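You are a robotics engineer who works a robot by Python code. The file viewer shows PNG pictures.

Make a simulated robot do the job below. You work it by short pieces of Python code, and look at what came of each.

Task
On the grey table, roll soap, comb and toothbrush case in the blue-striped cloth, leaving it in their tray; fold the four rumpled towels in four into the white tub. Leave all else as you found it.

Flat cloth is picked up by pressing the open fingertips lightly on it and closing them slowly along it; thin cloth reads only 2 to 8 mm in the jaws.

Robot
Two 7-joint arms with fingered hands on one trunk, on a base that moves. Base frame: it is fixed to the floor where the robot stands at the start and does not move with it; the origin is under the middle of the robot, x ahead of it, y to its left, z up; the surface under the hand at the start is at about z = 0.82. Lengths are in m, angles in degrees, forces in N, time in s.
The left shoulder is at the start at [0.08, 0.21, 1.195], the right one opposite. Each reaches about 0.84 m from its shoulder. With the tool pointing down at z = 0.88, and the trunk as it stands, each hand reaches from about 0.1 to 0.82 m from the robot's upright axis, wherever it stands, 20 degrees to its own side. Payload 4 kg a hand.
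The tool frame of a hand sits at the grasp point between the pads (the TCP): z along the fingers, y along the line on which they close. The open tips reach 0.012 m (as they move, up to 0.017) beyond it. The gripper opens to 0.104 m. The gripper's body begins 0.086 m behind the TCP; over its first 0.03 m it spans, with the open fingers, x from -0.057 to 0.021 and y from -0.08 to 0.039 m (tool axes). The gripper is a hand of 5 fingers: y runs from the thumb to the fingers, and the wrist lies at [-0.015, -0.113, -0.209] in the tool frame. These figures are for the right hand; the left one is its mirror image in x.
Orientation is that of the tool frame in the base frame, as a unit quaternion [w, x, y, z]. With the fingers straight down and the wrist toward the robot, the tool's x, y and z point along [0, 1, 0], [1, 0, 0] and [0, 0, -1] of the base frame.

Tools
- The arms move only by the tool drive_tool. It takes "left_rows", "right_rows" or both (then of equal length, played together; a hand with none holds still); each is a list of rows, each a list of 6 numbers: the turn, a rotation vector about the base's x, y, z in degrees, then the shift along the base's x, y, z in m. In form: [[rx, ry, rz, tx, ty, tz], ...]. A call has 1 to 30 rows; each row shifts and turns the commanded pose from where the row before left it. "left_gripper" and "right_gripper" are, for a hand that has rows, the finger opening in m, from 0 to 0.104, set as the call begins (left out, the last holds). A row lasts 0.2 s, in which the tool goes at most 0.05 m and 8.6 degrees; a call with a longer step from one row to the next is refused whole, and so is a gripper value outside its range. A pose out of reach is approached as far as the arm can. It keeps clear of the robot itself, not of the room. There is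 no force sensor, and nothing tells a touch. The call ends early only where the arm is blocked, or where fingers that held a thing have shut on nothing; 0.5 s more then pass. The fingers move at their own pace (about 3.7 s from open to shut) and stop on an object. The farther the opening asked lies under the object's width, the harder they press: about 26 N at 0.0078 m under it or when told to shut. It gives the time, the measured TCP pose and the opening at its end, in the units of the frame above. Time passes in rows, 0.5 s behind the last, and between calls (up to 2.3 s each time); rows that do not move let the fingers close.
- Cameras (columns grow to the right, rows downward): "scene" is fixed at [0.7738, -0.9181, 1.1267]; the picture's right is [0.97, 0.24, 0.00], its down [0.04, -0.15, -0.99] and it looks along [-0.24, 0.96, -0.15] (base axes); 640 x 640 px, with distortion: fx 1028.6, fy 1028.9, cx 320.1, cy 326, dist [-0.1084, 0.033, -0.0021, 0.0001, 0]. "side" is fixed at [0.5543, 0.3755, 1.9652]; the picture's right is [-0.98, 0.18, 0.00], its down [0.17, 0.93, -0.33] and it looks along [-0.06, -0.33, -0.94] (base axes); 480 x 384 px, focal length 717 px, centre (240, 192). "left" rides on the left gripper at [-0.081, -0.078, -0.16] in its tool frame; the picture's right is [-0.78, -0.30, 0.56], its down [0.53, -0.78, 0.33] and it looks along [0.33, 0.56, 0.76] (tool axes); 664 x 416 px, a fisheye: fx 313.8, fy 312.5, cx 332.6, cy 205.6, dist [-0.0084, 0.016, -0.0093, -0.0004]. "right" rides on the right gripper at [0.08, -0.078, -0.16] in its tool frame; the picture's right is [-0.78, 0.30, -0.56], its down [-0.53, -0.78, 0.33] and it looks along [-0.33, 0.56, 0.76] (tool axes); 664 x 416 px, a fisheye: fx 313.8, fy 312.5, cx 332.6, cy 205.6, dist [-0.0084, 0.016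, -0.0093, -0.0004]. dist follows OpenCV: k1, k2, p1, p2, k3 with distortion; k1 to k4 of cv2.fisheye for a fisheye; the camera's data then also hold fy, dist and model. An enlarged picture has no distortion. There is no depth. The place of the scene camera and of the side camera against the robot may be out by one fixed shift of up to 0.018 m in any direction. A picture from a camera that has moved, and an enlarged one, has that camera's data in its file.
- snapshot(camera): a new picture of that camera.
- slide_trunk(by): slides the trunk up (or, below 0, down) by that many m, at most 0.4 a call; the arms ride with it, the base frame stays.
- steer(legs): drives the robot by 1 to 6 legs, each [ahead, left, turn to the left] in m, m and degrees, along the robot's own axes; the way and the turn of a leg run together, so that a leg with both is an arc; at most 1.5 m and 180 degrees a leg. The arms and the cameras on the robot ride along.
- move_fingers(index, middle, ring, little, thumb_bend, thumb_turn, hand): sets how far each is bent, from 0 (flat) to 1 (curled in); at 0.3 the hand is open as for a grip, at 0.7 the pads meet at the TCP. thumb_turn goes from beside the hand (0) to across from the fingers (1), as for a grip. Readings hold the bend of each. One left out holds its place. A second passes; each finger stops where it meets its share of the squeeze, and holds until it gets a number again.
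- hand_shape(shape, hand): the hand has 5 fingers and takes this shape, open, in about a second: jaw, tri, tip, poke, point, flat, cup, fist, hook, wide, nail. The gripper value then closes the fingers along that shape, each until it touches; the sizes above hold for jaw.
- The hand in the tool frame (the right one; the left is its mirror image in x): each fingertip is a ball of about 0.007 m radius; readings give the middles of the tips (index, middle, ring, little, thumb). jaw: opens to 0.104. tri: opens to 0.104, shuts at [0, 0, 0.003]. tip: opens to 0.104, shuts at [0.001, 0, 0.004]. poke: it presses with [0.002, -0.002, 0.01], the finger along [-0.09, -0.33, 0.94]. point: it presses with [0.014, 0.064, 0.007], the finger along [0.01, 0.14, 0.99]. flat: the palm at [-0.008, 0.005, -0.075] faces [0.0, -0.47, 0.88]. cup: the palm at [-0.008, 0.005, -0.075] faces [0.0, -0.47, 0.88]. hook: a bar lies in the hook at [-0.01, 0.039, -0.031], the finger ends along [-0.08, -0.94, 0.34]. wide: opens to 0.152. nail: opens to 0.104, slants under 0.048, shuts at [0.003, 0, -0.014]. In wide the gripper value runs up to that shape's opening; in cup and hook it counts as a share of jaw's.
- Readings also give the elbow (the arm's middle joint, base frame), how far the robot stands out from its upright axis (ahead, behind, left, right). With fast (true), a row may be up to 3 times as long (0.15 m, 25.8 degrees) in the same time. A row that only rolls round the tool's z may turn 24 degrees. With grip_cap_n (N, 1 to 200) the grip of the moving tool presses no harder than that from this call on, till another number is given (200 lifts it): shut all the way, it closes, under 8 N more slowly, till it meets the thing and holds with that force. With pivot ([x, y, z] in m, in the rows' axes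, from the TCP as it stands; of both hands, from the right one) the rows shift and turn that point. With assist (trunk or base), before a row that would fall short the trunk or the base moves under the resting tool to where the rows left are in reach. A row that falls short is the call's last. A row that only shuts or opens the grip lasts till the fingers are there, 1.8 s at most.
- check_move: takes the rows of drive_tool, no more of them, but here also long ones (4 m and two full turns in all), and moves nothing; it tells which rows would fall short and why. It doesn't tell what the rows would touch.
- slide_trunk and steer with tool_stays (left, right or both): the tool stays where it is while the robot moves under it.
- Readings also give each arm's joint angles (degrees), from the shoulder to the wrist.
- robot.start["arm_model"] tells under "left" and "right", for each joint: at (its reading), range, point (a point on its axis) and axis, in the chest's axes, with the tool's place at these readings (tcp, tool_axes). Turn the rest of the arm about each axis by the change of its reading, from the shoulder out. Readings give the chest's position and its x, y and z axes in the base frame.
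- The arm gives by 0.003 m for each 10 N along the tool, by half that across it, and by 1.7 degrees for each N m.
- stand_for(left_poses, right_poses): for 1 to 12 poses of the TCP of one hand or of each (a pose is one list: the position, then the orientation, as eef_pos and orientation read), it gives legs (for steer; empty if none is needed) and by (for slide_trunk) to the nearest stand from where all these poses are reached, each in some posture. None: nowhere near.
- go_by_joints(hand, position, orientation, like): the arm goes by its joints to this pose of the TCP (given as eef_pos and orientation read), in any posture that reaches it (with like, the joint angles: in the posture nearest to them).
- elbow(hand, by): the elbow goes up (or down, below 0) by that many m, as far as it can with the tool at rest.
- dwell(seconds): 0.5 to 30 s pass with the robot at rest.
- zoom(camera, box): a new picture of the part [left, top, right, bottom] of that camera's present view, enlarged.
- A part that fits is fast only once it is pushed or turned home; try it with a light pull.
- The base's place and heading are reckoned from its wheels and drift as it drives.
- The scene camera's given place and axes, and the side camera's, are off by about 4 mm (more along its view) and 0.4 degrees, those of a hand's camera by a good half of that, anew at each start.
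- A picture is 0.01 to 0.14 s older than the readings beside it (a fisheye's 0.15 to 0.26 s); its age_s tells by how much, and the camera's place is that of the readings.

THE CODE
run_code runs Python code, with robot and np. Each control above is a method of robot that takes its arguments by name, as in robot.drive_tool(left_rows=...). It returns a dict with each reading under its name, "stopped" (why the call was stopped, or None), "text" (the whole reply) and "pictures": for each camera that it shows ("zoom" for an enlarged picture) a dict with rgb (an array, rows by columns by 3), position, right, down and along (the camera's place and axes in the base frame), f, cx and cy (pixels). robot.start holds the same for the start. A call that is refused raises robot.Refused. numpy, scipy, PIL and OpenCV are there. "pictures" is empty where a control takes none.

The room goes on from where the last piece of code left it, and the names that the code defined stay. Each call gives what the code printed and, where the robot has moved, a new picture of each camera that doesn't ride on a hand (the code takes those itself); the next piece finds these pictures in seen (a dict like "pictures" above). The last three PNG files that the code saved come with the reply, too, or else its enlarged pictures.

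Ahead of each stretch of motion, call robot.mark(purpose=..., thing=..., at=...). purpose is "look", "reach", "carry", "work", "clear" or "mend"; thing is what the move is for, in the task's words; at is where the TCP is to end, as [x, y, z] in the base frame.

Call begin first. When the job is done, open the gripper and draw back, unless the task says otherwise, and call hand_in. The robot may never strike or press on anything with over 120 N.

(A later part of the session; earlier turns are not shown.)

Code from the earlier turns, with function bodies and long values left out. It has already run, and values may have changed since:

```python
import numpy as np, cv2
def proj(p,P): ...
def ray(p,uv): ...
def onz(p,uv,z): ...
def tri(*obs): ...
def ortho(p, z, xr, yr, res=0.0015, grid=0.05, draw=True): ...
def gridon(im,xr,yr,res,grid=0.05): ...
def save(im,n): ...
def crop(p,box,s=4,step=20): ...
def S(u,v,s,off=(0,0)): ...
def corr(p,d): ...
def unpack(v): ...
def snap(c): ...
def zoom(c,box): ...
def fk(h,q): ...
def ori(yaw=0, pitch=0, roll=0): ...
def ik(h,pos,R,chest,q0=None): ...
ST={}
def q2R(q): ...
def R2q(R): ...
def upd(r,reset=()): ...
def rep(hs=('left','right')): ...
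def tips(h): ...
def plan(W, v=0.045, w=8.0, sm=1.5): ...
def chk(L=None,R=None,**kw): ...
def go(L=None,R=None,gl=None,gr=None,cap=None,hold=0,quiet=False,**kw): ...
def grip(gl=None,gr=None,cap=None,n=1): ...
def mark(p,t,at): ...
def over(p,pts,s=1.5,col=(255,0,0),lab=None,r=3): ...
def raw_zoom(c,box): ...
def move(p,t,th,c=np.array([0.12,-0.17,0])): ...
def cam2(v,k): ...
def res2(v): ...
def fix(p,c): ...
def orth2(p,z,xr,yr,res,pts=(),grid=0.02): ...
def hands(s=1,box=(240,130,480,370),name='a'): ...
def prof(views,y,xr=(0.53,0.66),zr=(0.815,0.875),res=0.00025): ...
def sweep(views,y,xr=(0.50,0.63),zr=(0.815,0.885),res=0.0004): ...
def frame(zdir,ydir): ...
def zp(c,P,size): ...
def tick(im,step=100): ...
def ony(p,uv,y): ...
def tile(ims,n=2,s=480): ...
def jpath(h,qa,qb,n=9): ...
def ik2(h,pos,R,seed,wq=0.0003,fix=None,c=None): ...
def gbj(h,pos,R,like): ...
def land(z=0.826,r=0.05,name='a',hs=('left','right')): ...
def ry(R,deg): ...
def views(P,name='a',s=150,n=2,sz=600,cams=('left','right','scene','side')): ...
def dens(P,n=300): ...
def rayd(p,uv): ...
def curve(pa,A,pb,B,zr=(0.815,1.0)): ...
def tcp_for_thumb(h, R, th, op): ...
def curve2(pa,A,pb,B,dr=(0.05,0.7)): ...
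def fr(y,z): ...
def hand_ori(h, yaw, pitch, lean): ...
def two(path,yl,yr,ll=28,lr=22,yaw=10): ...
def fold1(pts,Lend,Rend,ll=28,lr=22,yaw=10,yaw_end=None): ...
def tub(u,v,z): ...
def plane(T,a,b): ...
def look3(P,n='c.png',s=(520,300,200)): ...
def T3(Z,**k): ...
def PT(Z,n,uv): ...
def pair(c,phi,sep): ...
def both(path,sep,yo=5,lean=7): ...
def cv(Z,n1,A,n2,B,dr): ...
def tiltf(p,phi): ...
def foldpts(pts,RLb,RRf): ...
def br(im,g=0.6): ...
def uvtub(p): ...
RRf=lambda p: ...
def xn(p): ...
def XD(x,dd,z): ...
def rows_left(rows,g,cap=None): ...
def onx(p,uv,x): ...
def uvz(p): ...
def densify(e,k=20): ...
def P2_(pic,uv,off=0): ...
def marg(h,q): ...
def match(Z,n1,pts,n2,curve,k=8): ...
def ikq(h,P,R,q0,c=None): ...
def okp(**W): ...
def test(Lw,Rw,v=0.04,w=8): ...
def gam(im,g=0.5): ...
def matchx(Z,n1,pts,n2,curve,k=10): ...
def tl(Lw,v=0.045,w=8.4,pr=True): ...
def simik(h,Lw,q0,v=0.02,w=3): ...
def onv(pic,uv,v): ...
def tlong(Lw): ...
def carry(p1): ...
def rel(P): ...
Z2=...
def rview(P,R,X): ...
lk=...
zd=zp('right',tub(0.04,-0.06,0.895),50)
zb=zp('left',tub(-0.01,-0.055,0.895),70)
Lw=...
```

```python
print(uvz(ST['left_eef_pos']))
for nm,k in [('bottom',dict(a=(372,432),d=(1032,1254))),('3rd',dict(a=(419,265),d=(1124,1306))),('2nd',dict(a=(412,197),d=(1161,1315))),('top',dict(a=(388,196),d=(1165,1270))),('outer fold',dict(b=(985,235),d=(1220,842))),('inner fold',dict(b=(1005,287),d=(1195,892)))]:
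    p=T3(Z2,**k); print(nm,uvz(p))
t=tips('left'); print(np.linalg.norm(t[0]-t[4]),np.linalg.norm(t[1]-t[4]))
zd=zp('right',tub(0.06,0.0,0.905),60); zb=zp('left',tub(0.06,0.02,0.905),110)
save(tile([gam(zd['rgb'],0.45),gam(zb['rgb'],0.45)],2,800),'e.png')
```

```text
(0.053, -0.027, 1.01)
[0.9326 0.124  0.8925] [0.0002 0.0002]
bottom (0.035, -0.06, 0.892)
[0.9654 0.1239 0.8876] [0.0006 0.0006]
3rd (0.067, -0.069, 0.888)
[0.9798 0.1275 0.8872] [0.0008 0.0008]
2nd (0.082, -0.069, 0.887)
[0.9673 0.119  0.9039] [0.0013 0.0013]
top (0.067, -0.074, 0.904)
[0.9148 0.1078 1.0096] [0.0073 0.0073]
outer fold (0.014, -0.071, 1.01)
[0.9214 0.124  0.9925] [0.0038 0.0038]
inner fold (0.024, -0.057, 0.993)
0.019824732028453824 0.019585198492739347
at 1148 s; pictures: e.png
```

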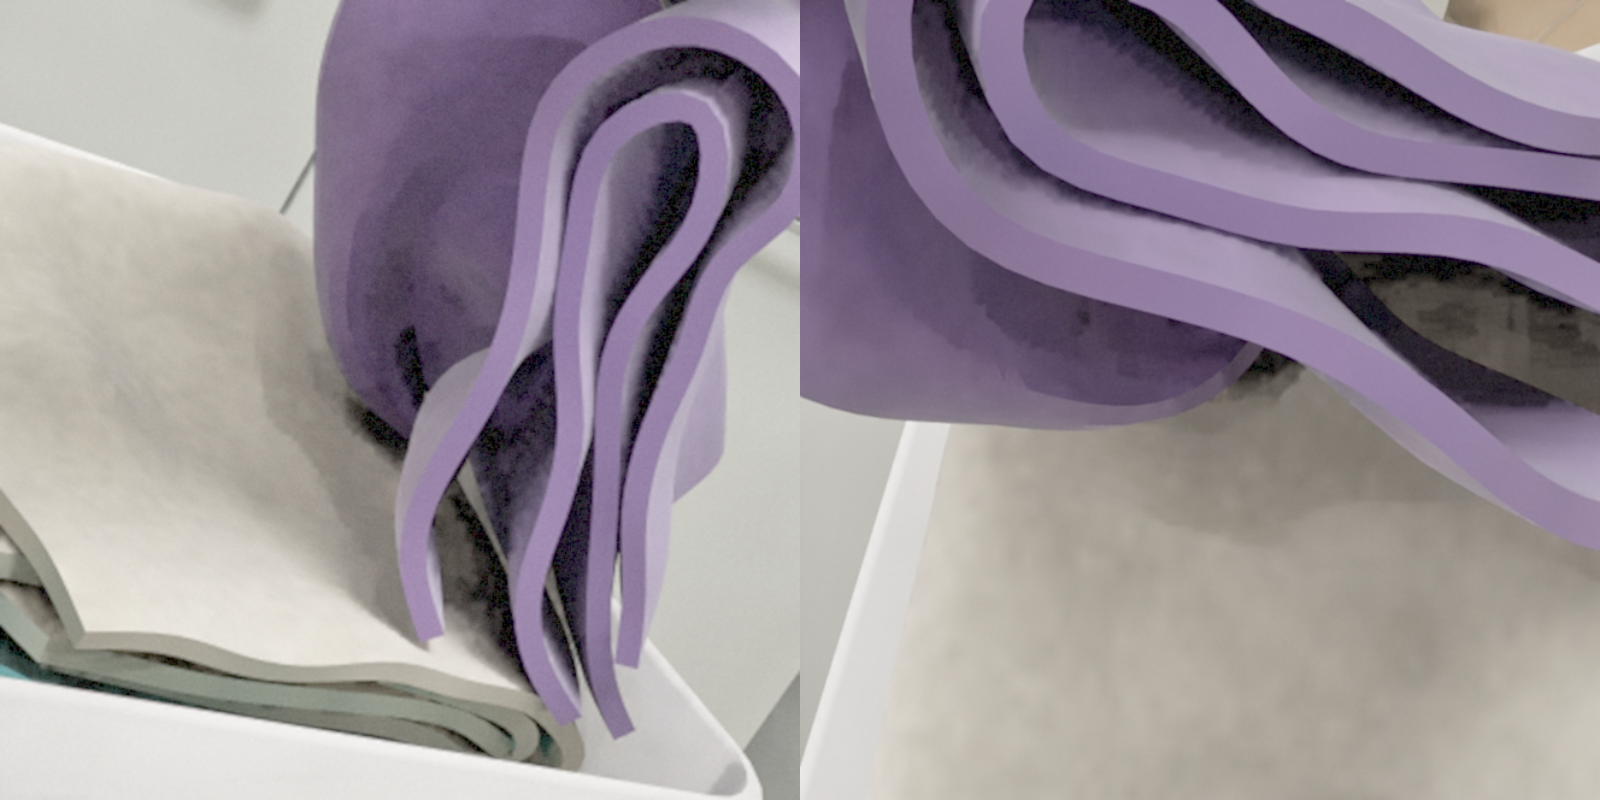

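```python
Lw=[(tub(0.072,-0.023,1.011),ori(25,42,15))]
if tl(Lw,v=0.01,w=3):
    go(L=Lw,v=0.006,w=3)
    lk(0.06,0.94)
```

```text
4 every row is in reach
left [0.9579 0.1684 1.0122] err mm [-0.6 -1.   1.2] deg [-0.4  0.1 -0. ] open 0.0034 q [8, 80, -117, 18, 20, -45, 93] elb [0.491, 0.102, 1.189]
at 1150 s; pictures: scene, side, d.png
```

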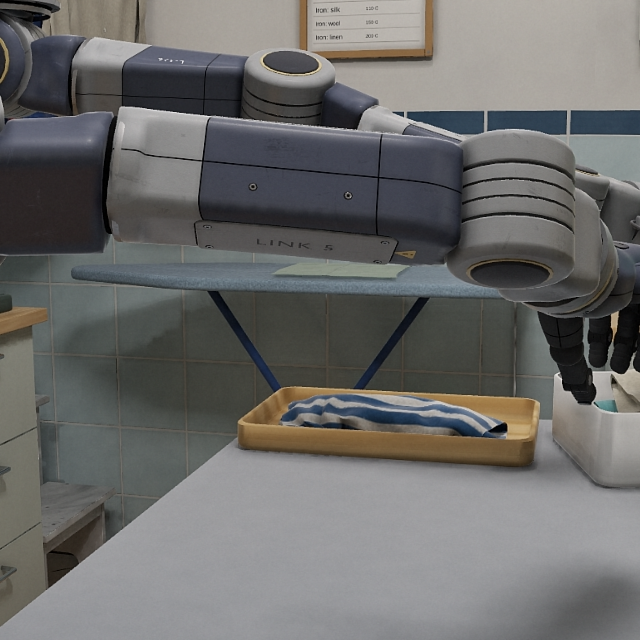

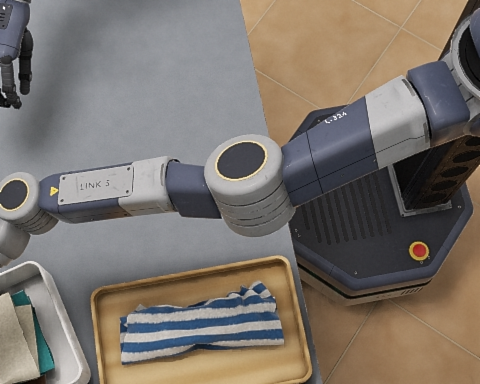

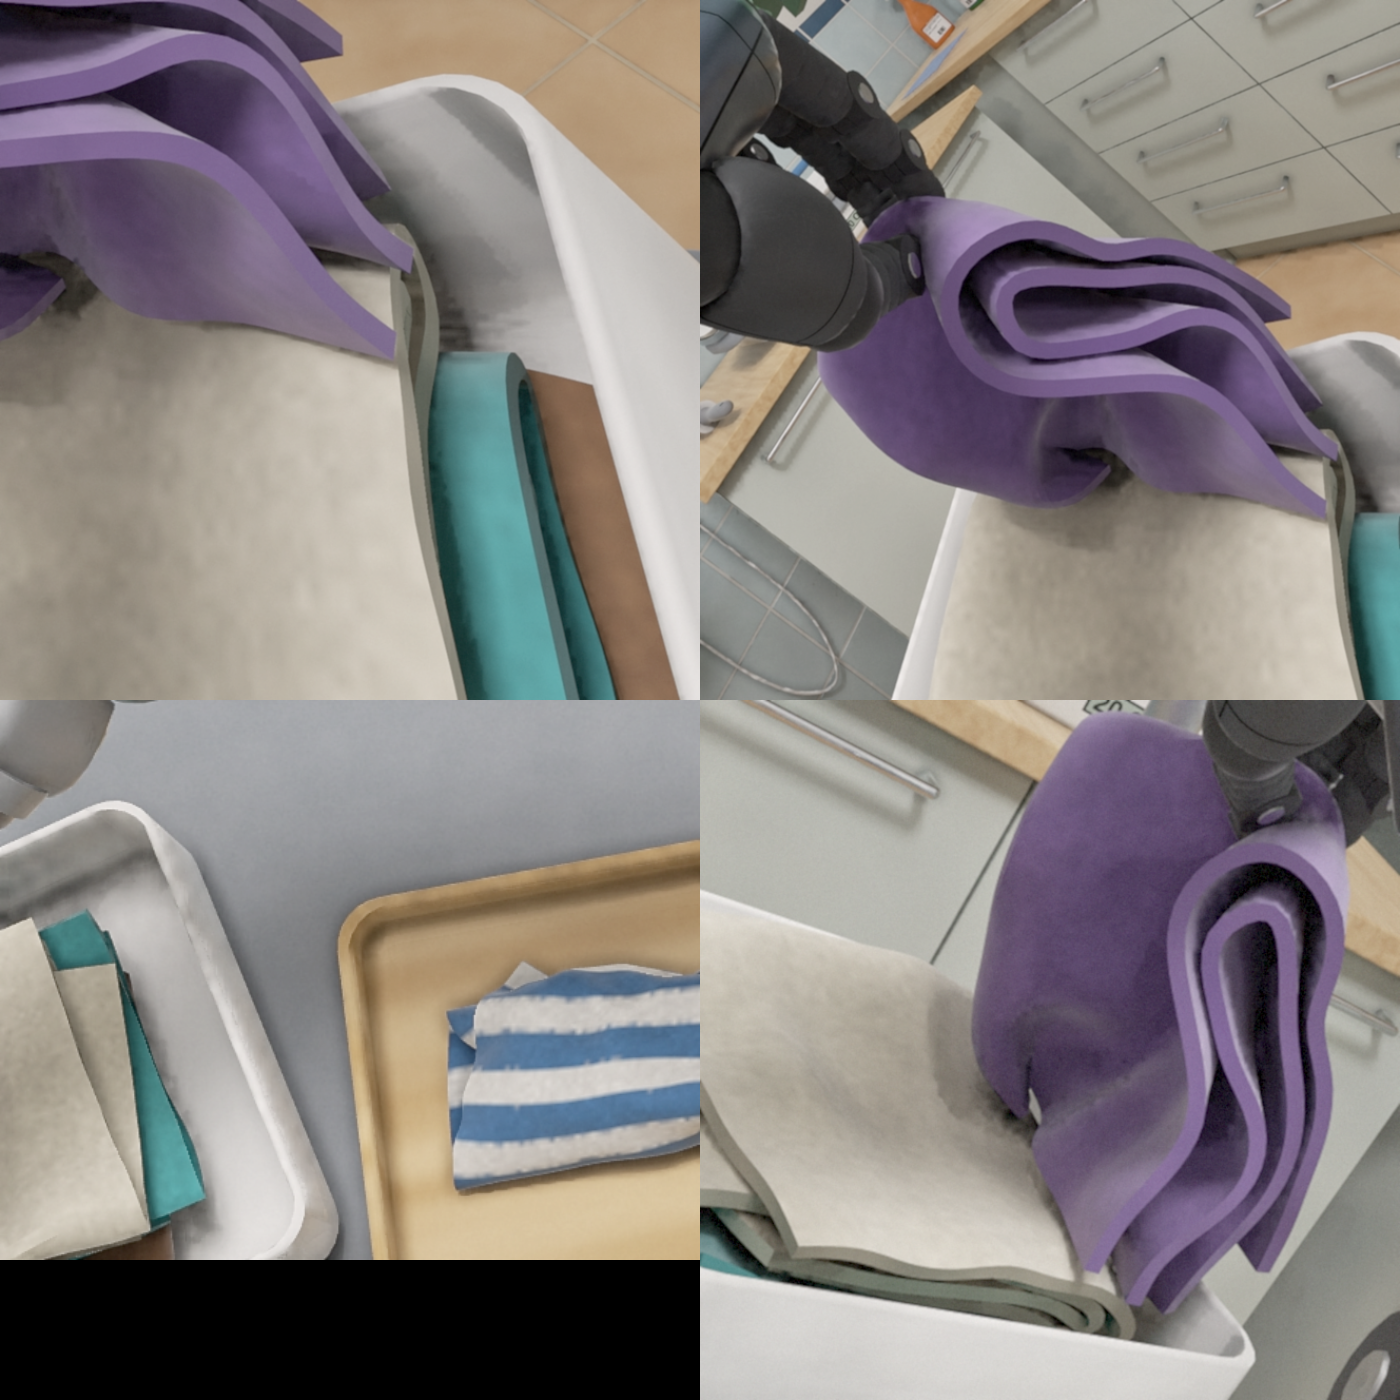

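```python
for nm,k in [('bottom',dict(a=(392,345),d=(1092,1271))),('3rd',dict(a=(410,262),d=(1135,1303))),('2nd',dict(a=(388,190),d=(1168,1311))),('top',dict(a=(342,45),d=(1262,1272)))]:
    p=T3(Z2,**k); print(nm,uvz(p))
Lw=[(tub(0.054,-0.022,1.006),ori(24,41,15)),(tub(0.036,-0.021,0.994),ori(23,40,15))]
if tl(Lw,v=0.01,w=3):
    mark('carry','purple towel',tub(-0.022,-0.016,0.935))
    go(L=Lw,v=0.007,w=3)
    lk(0.06,0.94)
```

```text
[0.948  0.1203 0.8956] [0. 0.]
bottom (0.049, -0.068, 0.896)
[0.9658 0.1229 0.8902] [0.0006 0.0006]
3rd (0.067, -0.07, 0.89)
[0.9813 0.1306 0.8877] [0.0008 0.0008]
2nd (0.084, -0.066, 0.888)
[0.998  0.1275 0.9098] [0.0006 0.0006]
top (0.099, -0.074, 0.91)
6 every row is in reach
left [0.9223 0.1618 0.9951] err mm [-0.9 -0.2  1.1] deg [-0.6  0.1 -0. ] open 0.0034 q [17, 84, -121, 39, 19, -52, 99] elb [0.48, 0.147, 1.21]
at 1153 s; pictures: scene, side, d.png
```

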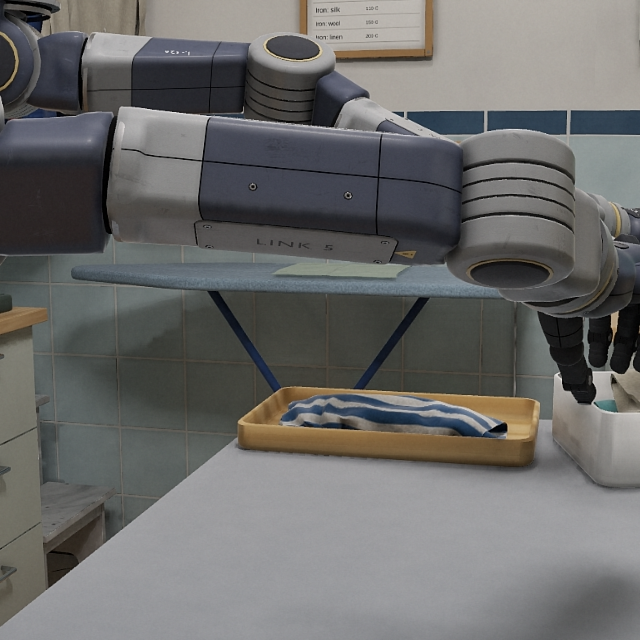

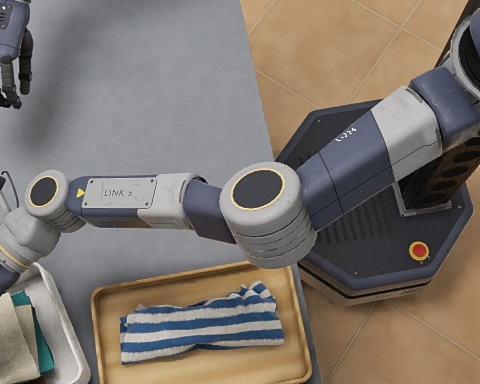

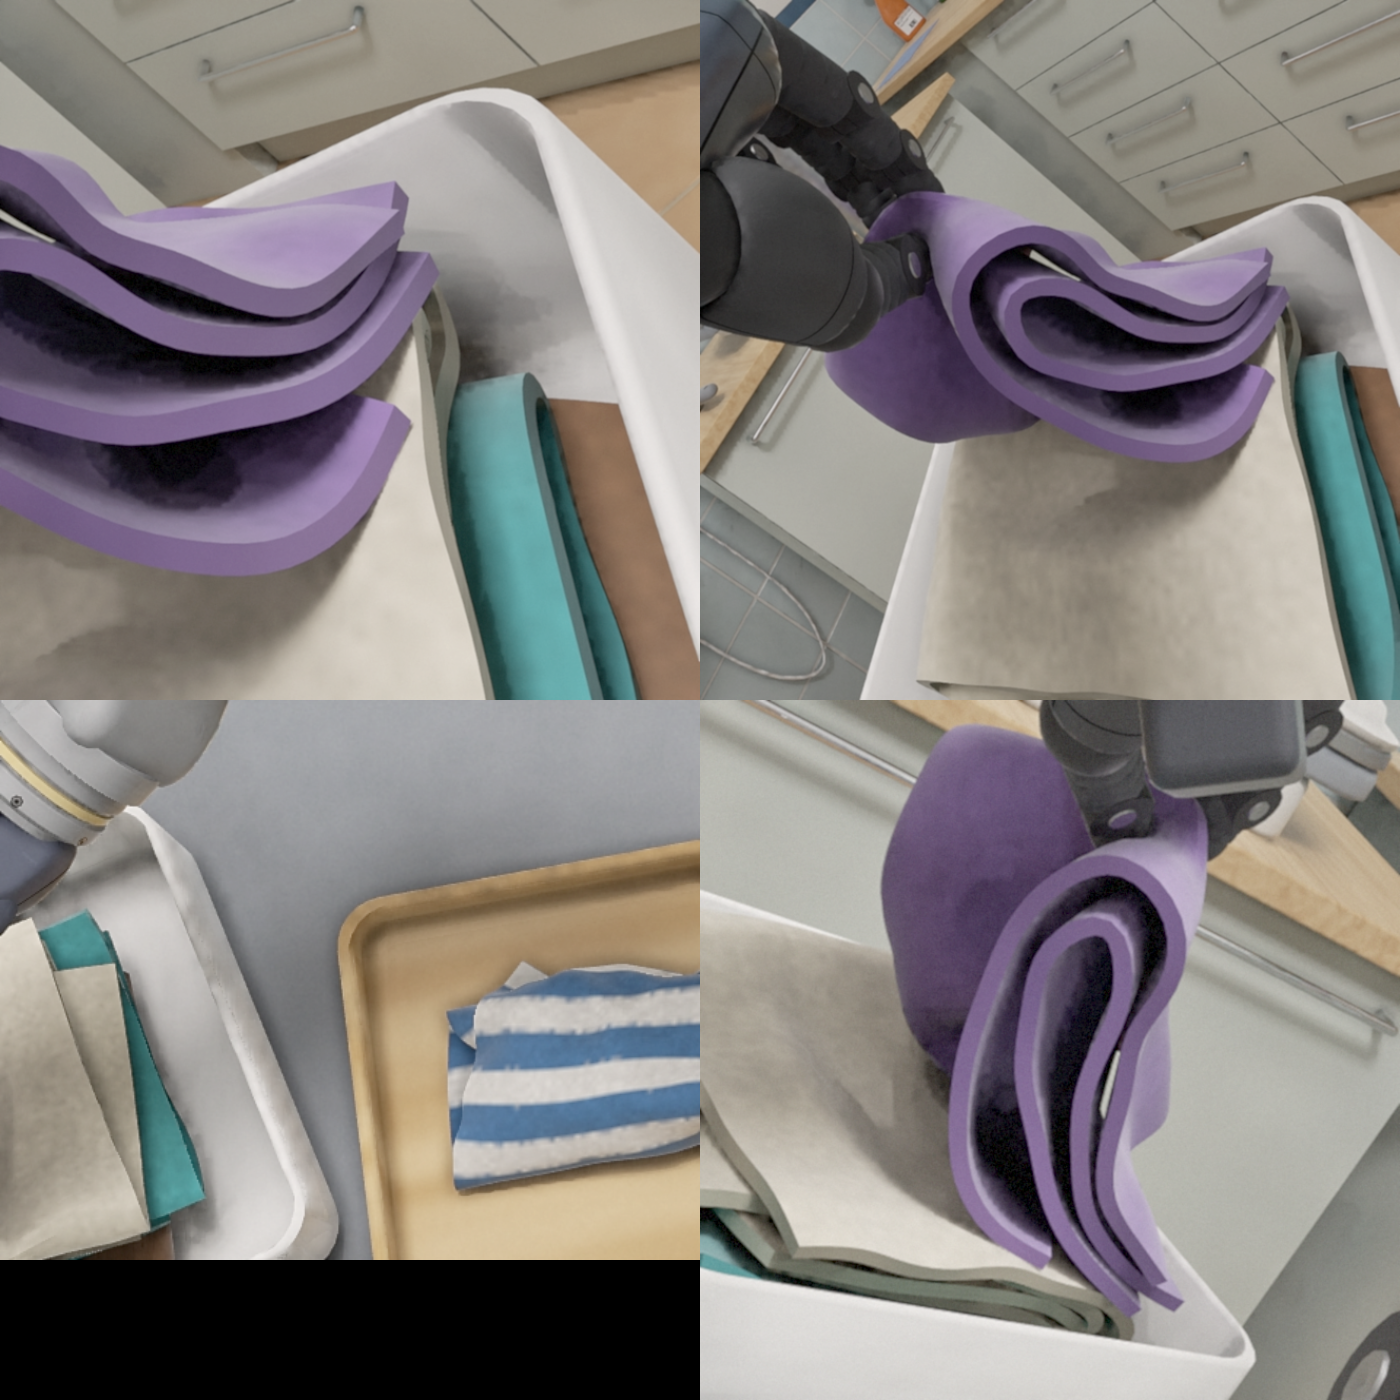

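```python
for nm,k in [('bottom',dict(a=(402,415),d=(1048,1258))),('3rd',dict(a=(432,262),d=(1135,1311))),('2nd',dict(a=(402,192),d=(1180,1305))),('top',dict(a=(398,218),d=(1163,1285))),('outer fold',dict(b=(995,240),d=(1125,865))),('inner fold',dict(b=(1022,292),d=(1095,925)))]:
    p=T3(Z2,**k); print(nm,uvz(p))
Lw=[(tub(0.018,-0.020,0.982),ori(24,38,14)),(tub(0.0,-0.019,0.971),ori(26,37,14))]
if tl(Lw,v=0.01,w=3):
    go(L=Lw,v=0.007,w=3)
    lk(0.05,0.935)
```

```text
[0.9341 0.1194 0.8951] [0. 0.]
bottom (0.036, -0.065, 0.895)
[0.9688 0.1241 0.8873] [0.0002 0.0002]
3rd (0.07, -0.069, 0.887)
[0.9827 0.1287 0.8913] [0.0003 0.0003]
2nd (0.085, -0.069, 0.891)
[0.9709 0.1235 0.8975] [0.0001 0.0001]
top (0.072, -0.071, 0.898)
[0.8918 0.1007 0.9979] [0.0055 0.0055]
outer fold (-0.01, -0.072, 0.998)
[0.9018 0.1225 0.9762] [0.0027 0.0027]
inner fold (0.005, -0.054, 0.976)
6 every row is in reach
left [0.8868 0.1538 0.9729] err mm [-1.1 -0.8  1.9] deg [-0.3 -0.  -0.2] open 0.0034 q [20, 85, -121, 49, 20, -60, 101] elb [0.474, 0.162, 1.212]
at 1155 s; pictures: scene, side, d.png
```

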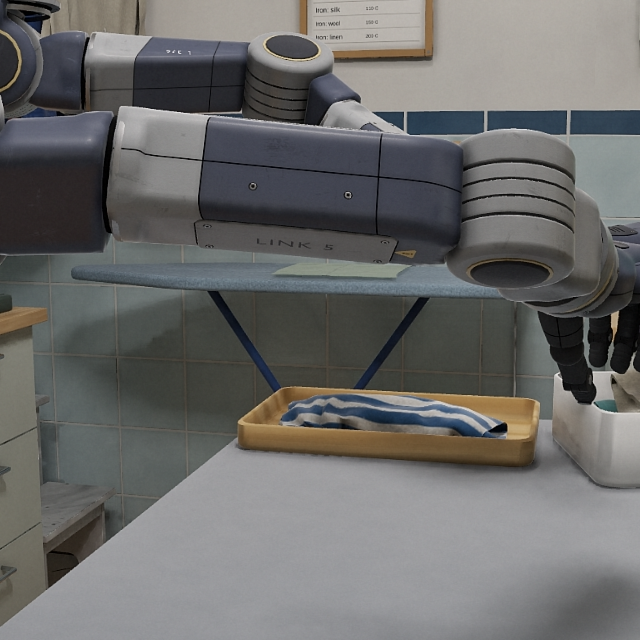

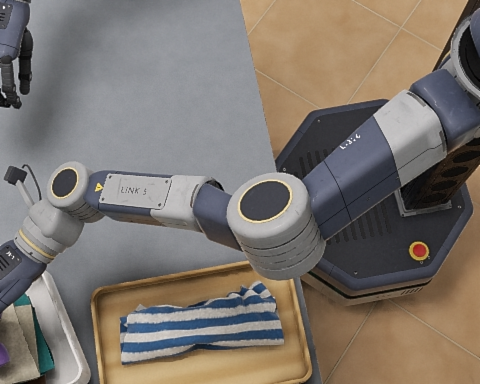

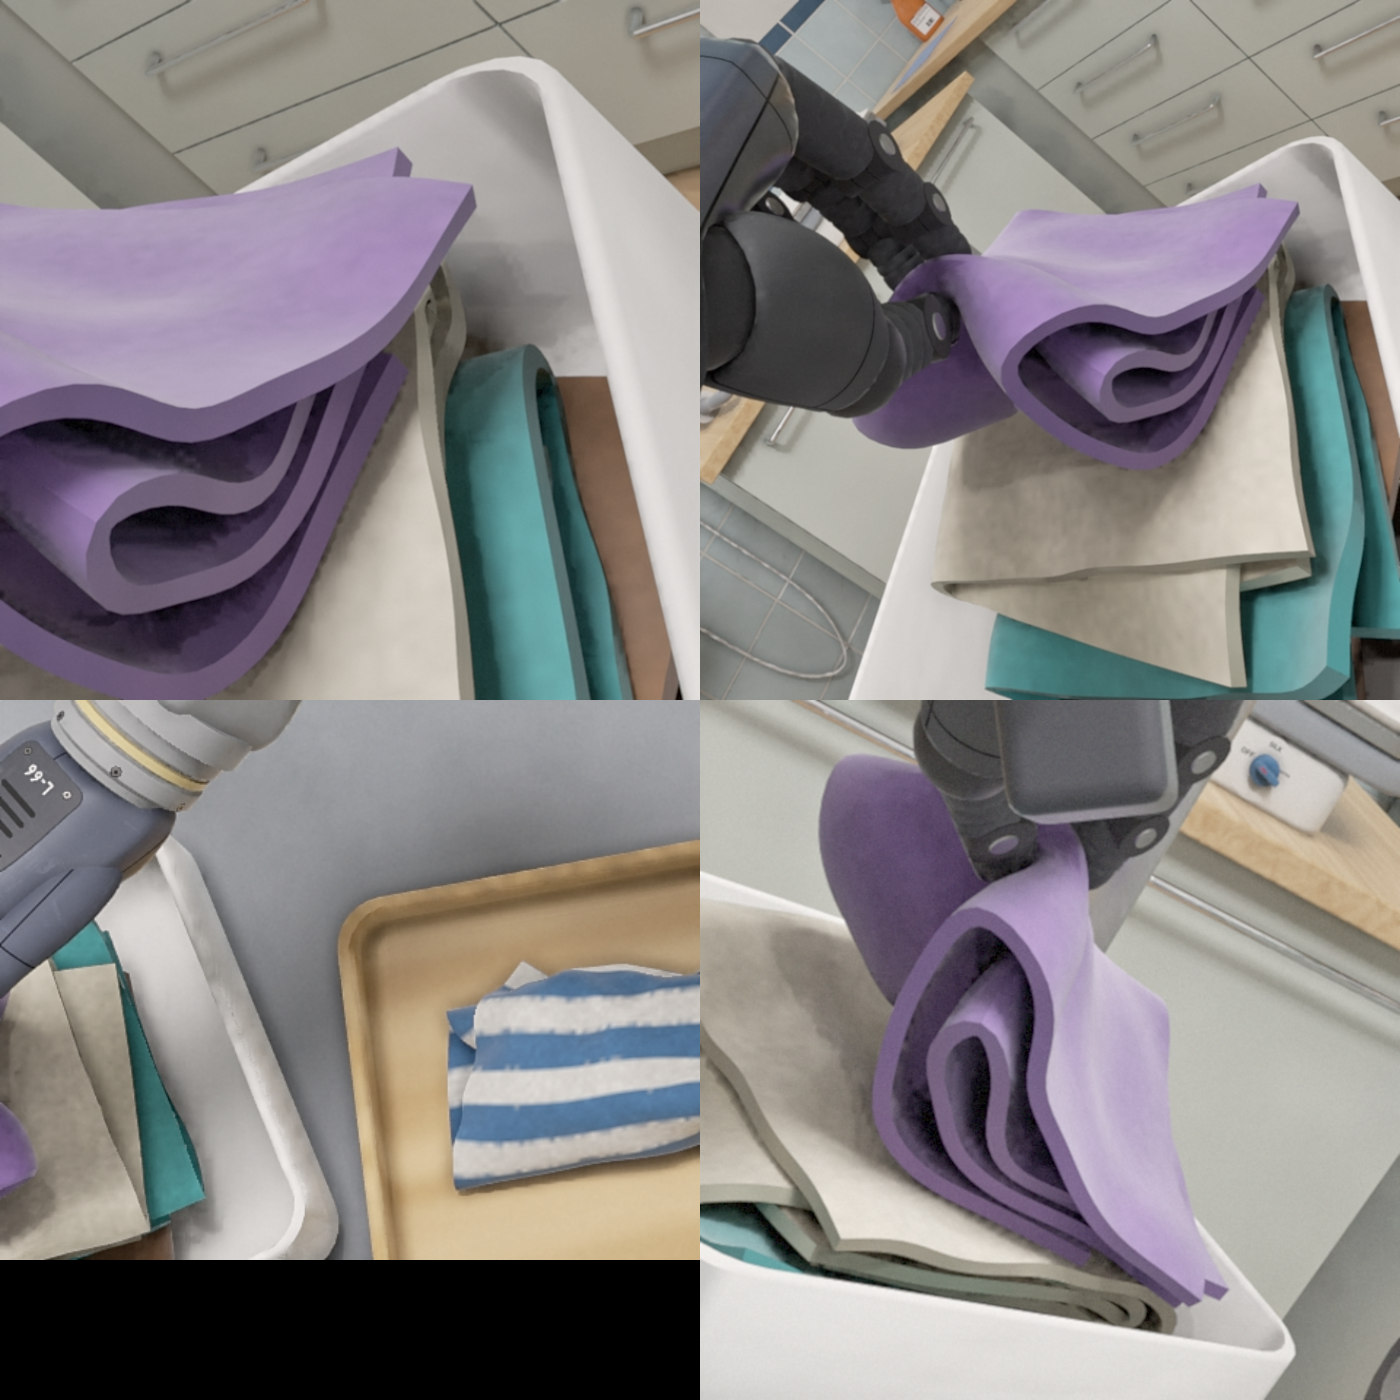

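```python
Lw=[(tub(-0.02,-0.015,0.969),ori(29,36,14)),(tub(-0.036,-0.012,0.963),ori(30,35,14))]
if tl(Lw,v=0.01,w=3):
    go(L=Lw,v=0.007,w=3)
    lk(0.04,0.93)
```

```text
6 every row is in reach
left [0.8499 0.1517 0.9647] err mm [-1.4 -0.4  1.7] deg [-0.6 -0.  -0.2] open 0.0034 q [23, 85, -119, 57, 21, -68, 102] elb [0.468, 0.176, 1.214]
at 1157 s; pictures: scene, side, d.png
```

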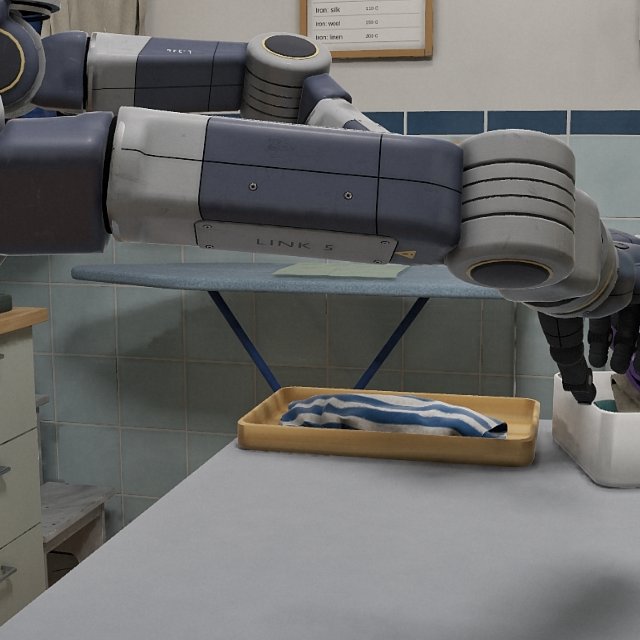

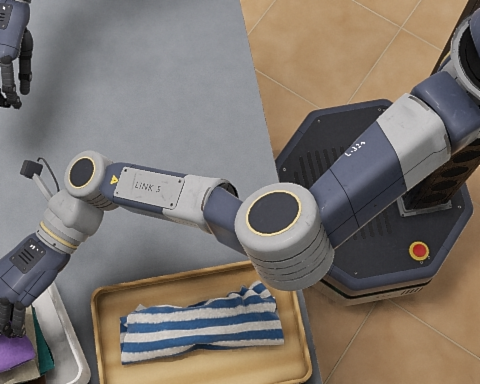

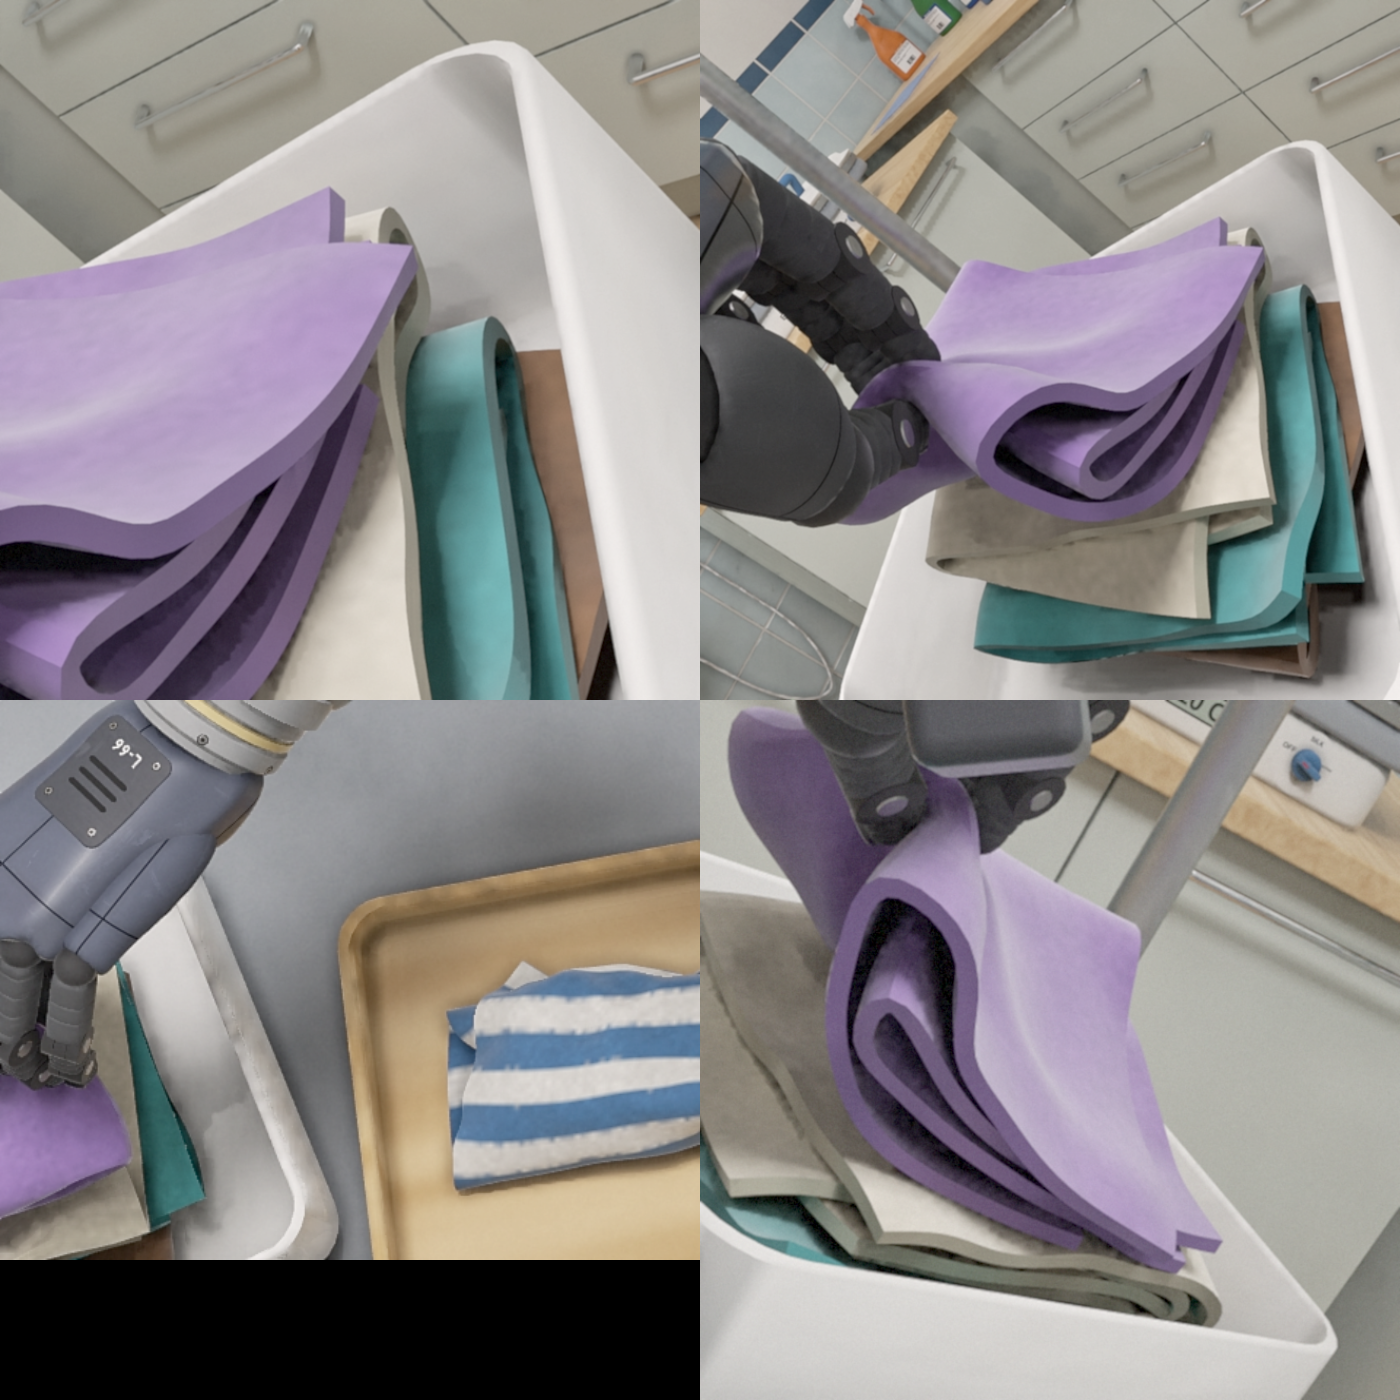

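```python
print(uvz(ST['left_eef_pos']))
for nm,k in [('bottom',dict(a=(372,395),d=(1078,1243))),('2nd',dict(a=(338,192),d=(1219,1246))),('top',dict(a=(414,255),d=(1175,1266))),('outer fold',dict(b=(1005,415),d=(885,888))),('inner fold',dict(b=(1085,470),d=(880,1005))),('top spine',dict(b=(968,263),d=(1137,925)))]:
    p=T3(Z2,**k); print(nm,uvz(p))
print('3rd',uvz(onv(*PT(Z2,'d',(1185,1262)),-0.066)), uvz(onz(*PT(Z2,'a',(368,243)),0.892)))
zd=zp('right',tub(0.04,-0.06,0.895),50); zb=zp('left',tub(0.05,-0.06,0.895),60)
save(tile([gam(zd['rgb'],0.5),gam(zb['rgb'],0.6)],2,800),'e.png')
```

```text
(-0.037, -0.012, 0.965)
[0.9183 0.1163 0.892 ] [0.0005 0.0005]
bottom (0.019, -0.064, 0.892)
[0.9627 0.1291 0.8993] [0.0003 0.0003]
2nd (0.066, -0.063, 0.899)
[0.942  0.1103 0.8979] [0.0008 0.0008]
top (0.041, -0.076, 0.898)
[0.8349 0.1058 0.9593] [0.0051 0.0051]
outer fold (-0.064, -0.052, 0.959)
[0.8427 0.1097 0.9326] [0.0005 0.0005]
inner fold (-0.055, -0.051, 0.933)
[0.9404 0.2205 0.941 ] [0.0011 0.0011]
top spine (0.068, 0.031, 0.941)
3rd (0.055, -0.066, 0.894) (0.057, -0.064, 0.892)
at 1157 s; pictures: e.png
```

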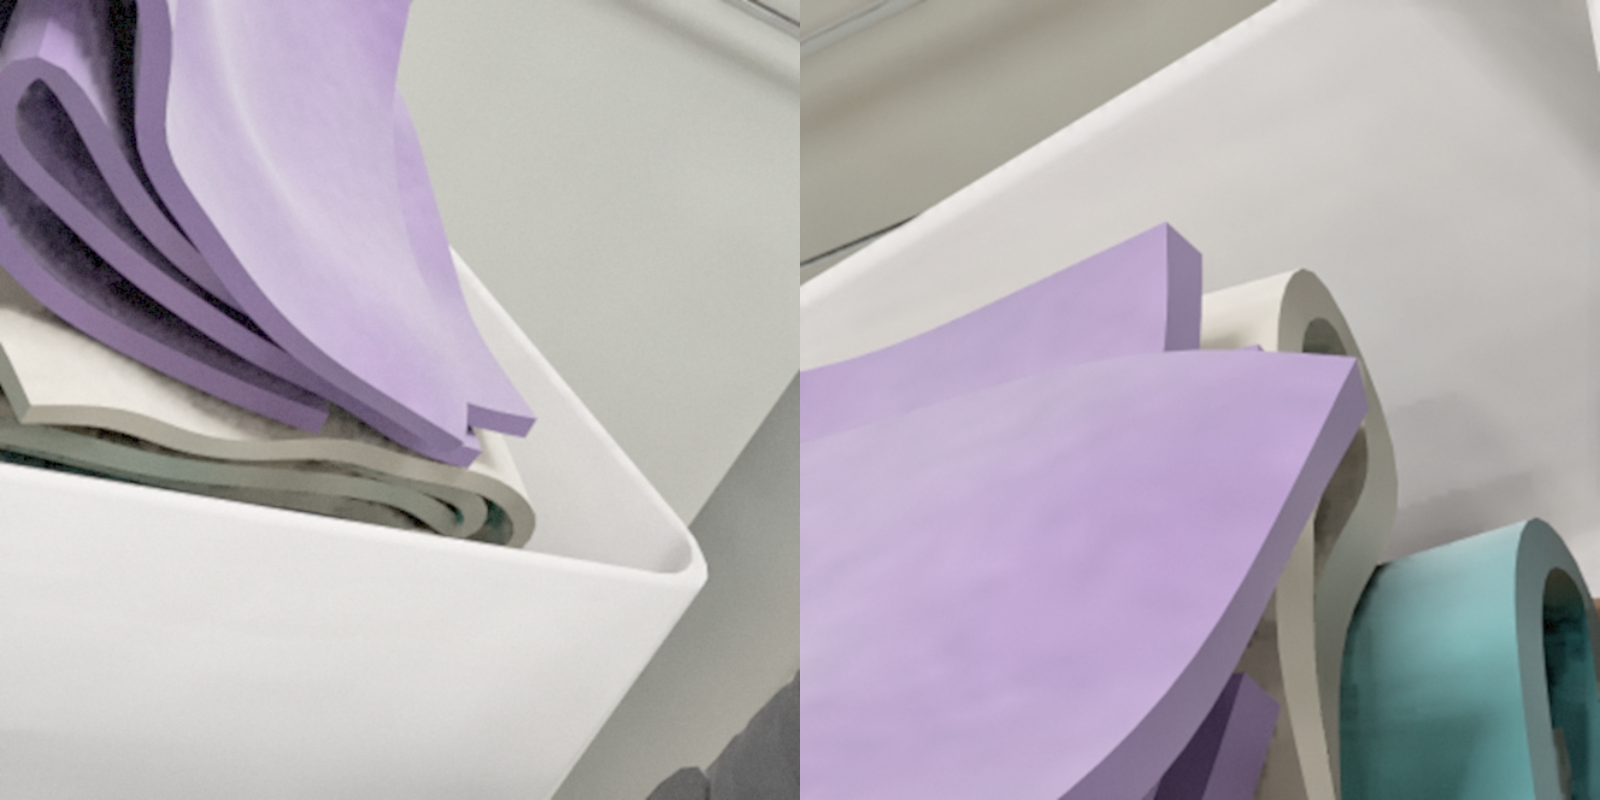

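```python
zb=zp('left',tub(-0.03,-0.065,0.87),110); zb2=zp('left',tub(0.03,-0.07,0.87),80); zd=zp('right',tub(-0.02,-0.065,0.88),50); zd2=zp('right',tub(0.04,-0.065,0.88),50)
save(tile([gam(zb['rgb'],0.55),gam(zb2['rgb'],0.55),gam(zd['rgb'],0.55),gam(zd2['rgb'],0.55)],2,700),'e.png'); Z3=(zb,zb2,zd,zd2)
```

```text
at 1157 s; pictures: e.png
```

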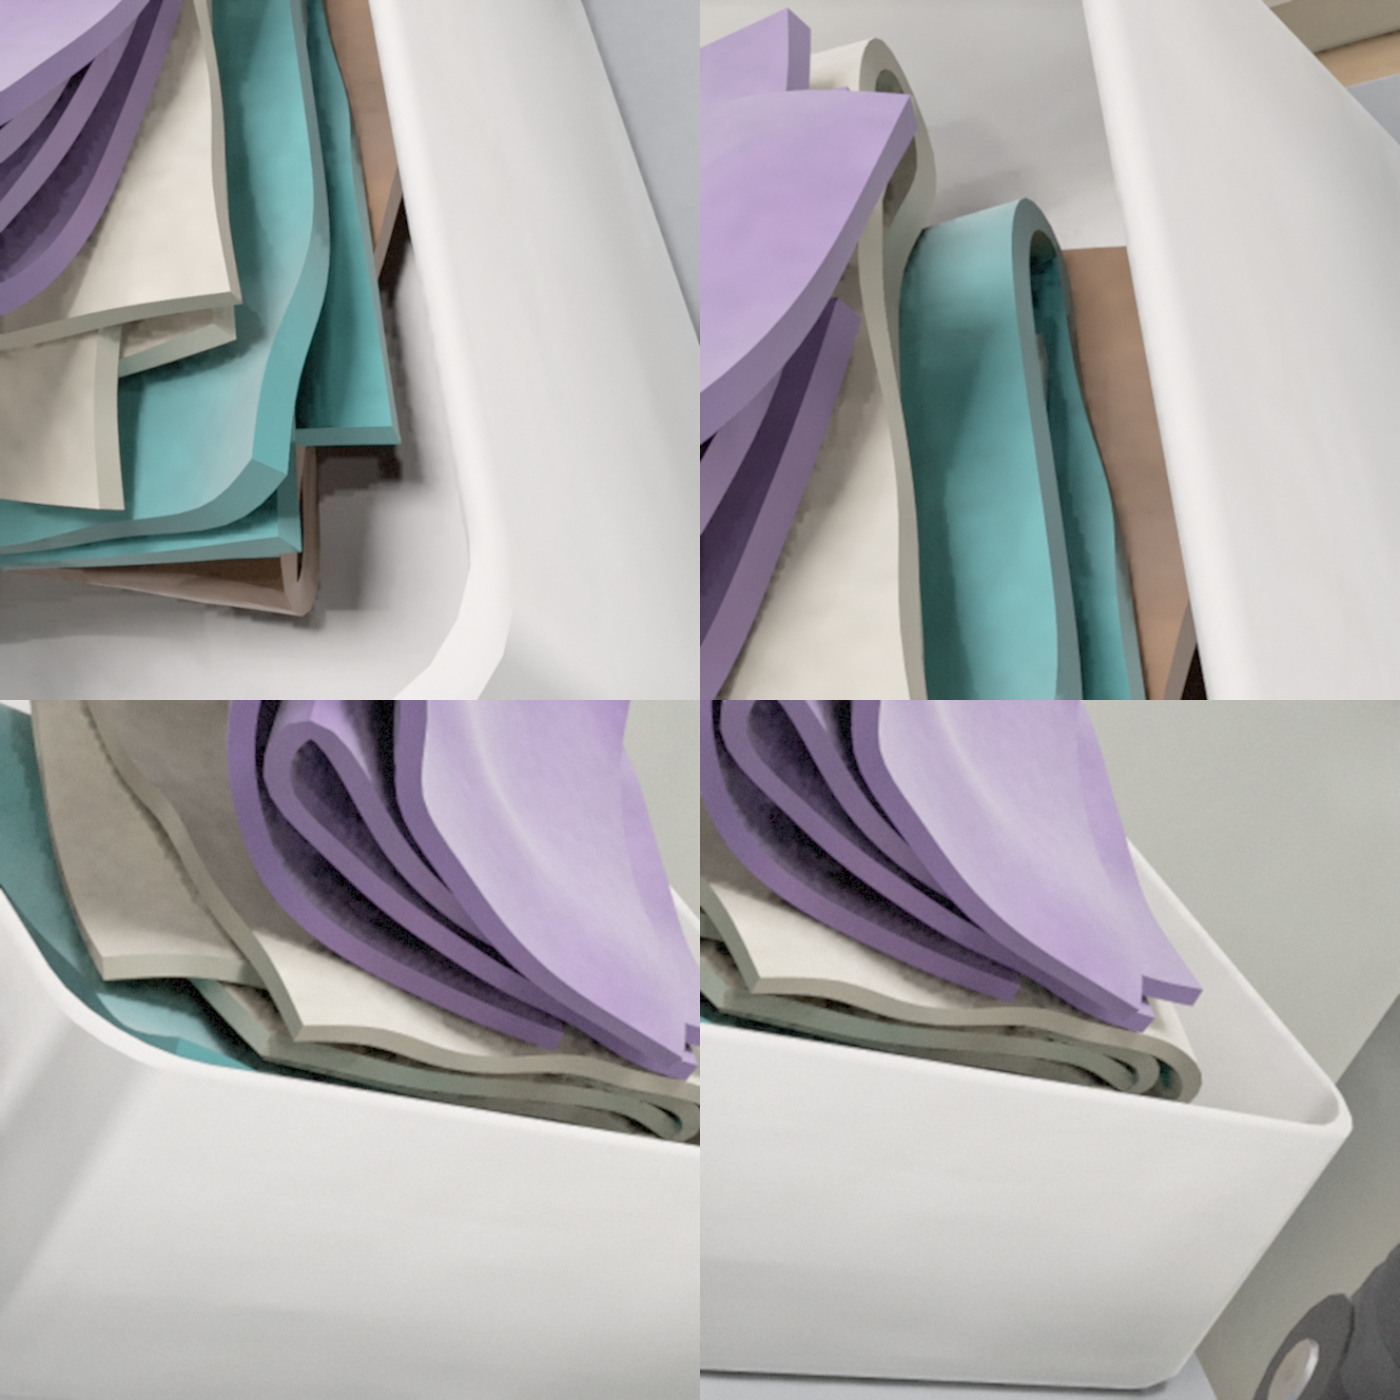

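```python
Lw=[(tub(-0.044,-0.012,0.938),ori(19,50,11))]
nx=[(tub(-0.033,-0.012,0.949),ori(19,50,11)),(tub(-0.024,-0.012,0.93),ori(19,50,11))]
if tl(Lw+nx,v=0.01,w=3):
    mark('mend','purple towel',Lw[-1][0])
    go(L=Lw,v=0.007,w=3)
    def lk2(u=-0.02,z=0.925):
        global Z2
        za=zp('left',tub(0.03,-0.06,0.90),130); zb=zp('left',tub(u-0.02,-0.02,z),260); zc=zp('side',tub(-0.06,0,0.92),150); zd=zp('right',tub(u,-0.03,z),110)
        save(tile([gam(za['rgb'],0.65),gam(zb['rgb'],0.65),gam(zc['rgb'],0.7),gam(zd['rgb'],0.6)],2,700),'d.png'); Z2=(za,zb,zc,zd)
    lk2()
    print([uvz(p) for p in tips('left')])
```

```text
12 every row is in reach
left [0.8425 0.1492 0.9397] err mm [-1.1 -0.8  1.7] deg [-0.6  0.1 -0.2] open 0.0036 q [30, 77, -125, 63, -11, -67, 123] elb [0.445, 0.206, 1.172]
[(-0.035, -0.017, 0.943), (-0.036, 0.0, 0.947), (-0.048, 0.015, 0.945), (-0.059, 0.026, 0.955), (-0.05, -0.008, 0.935)]
at 1159 s; pictures: scene, side, d.png
```

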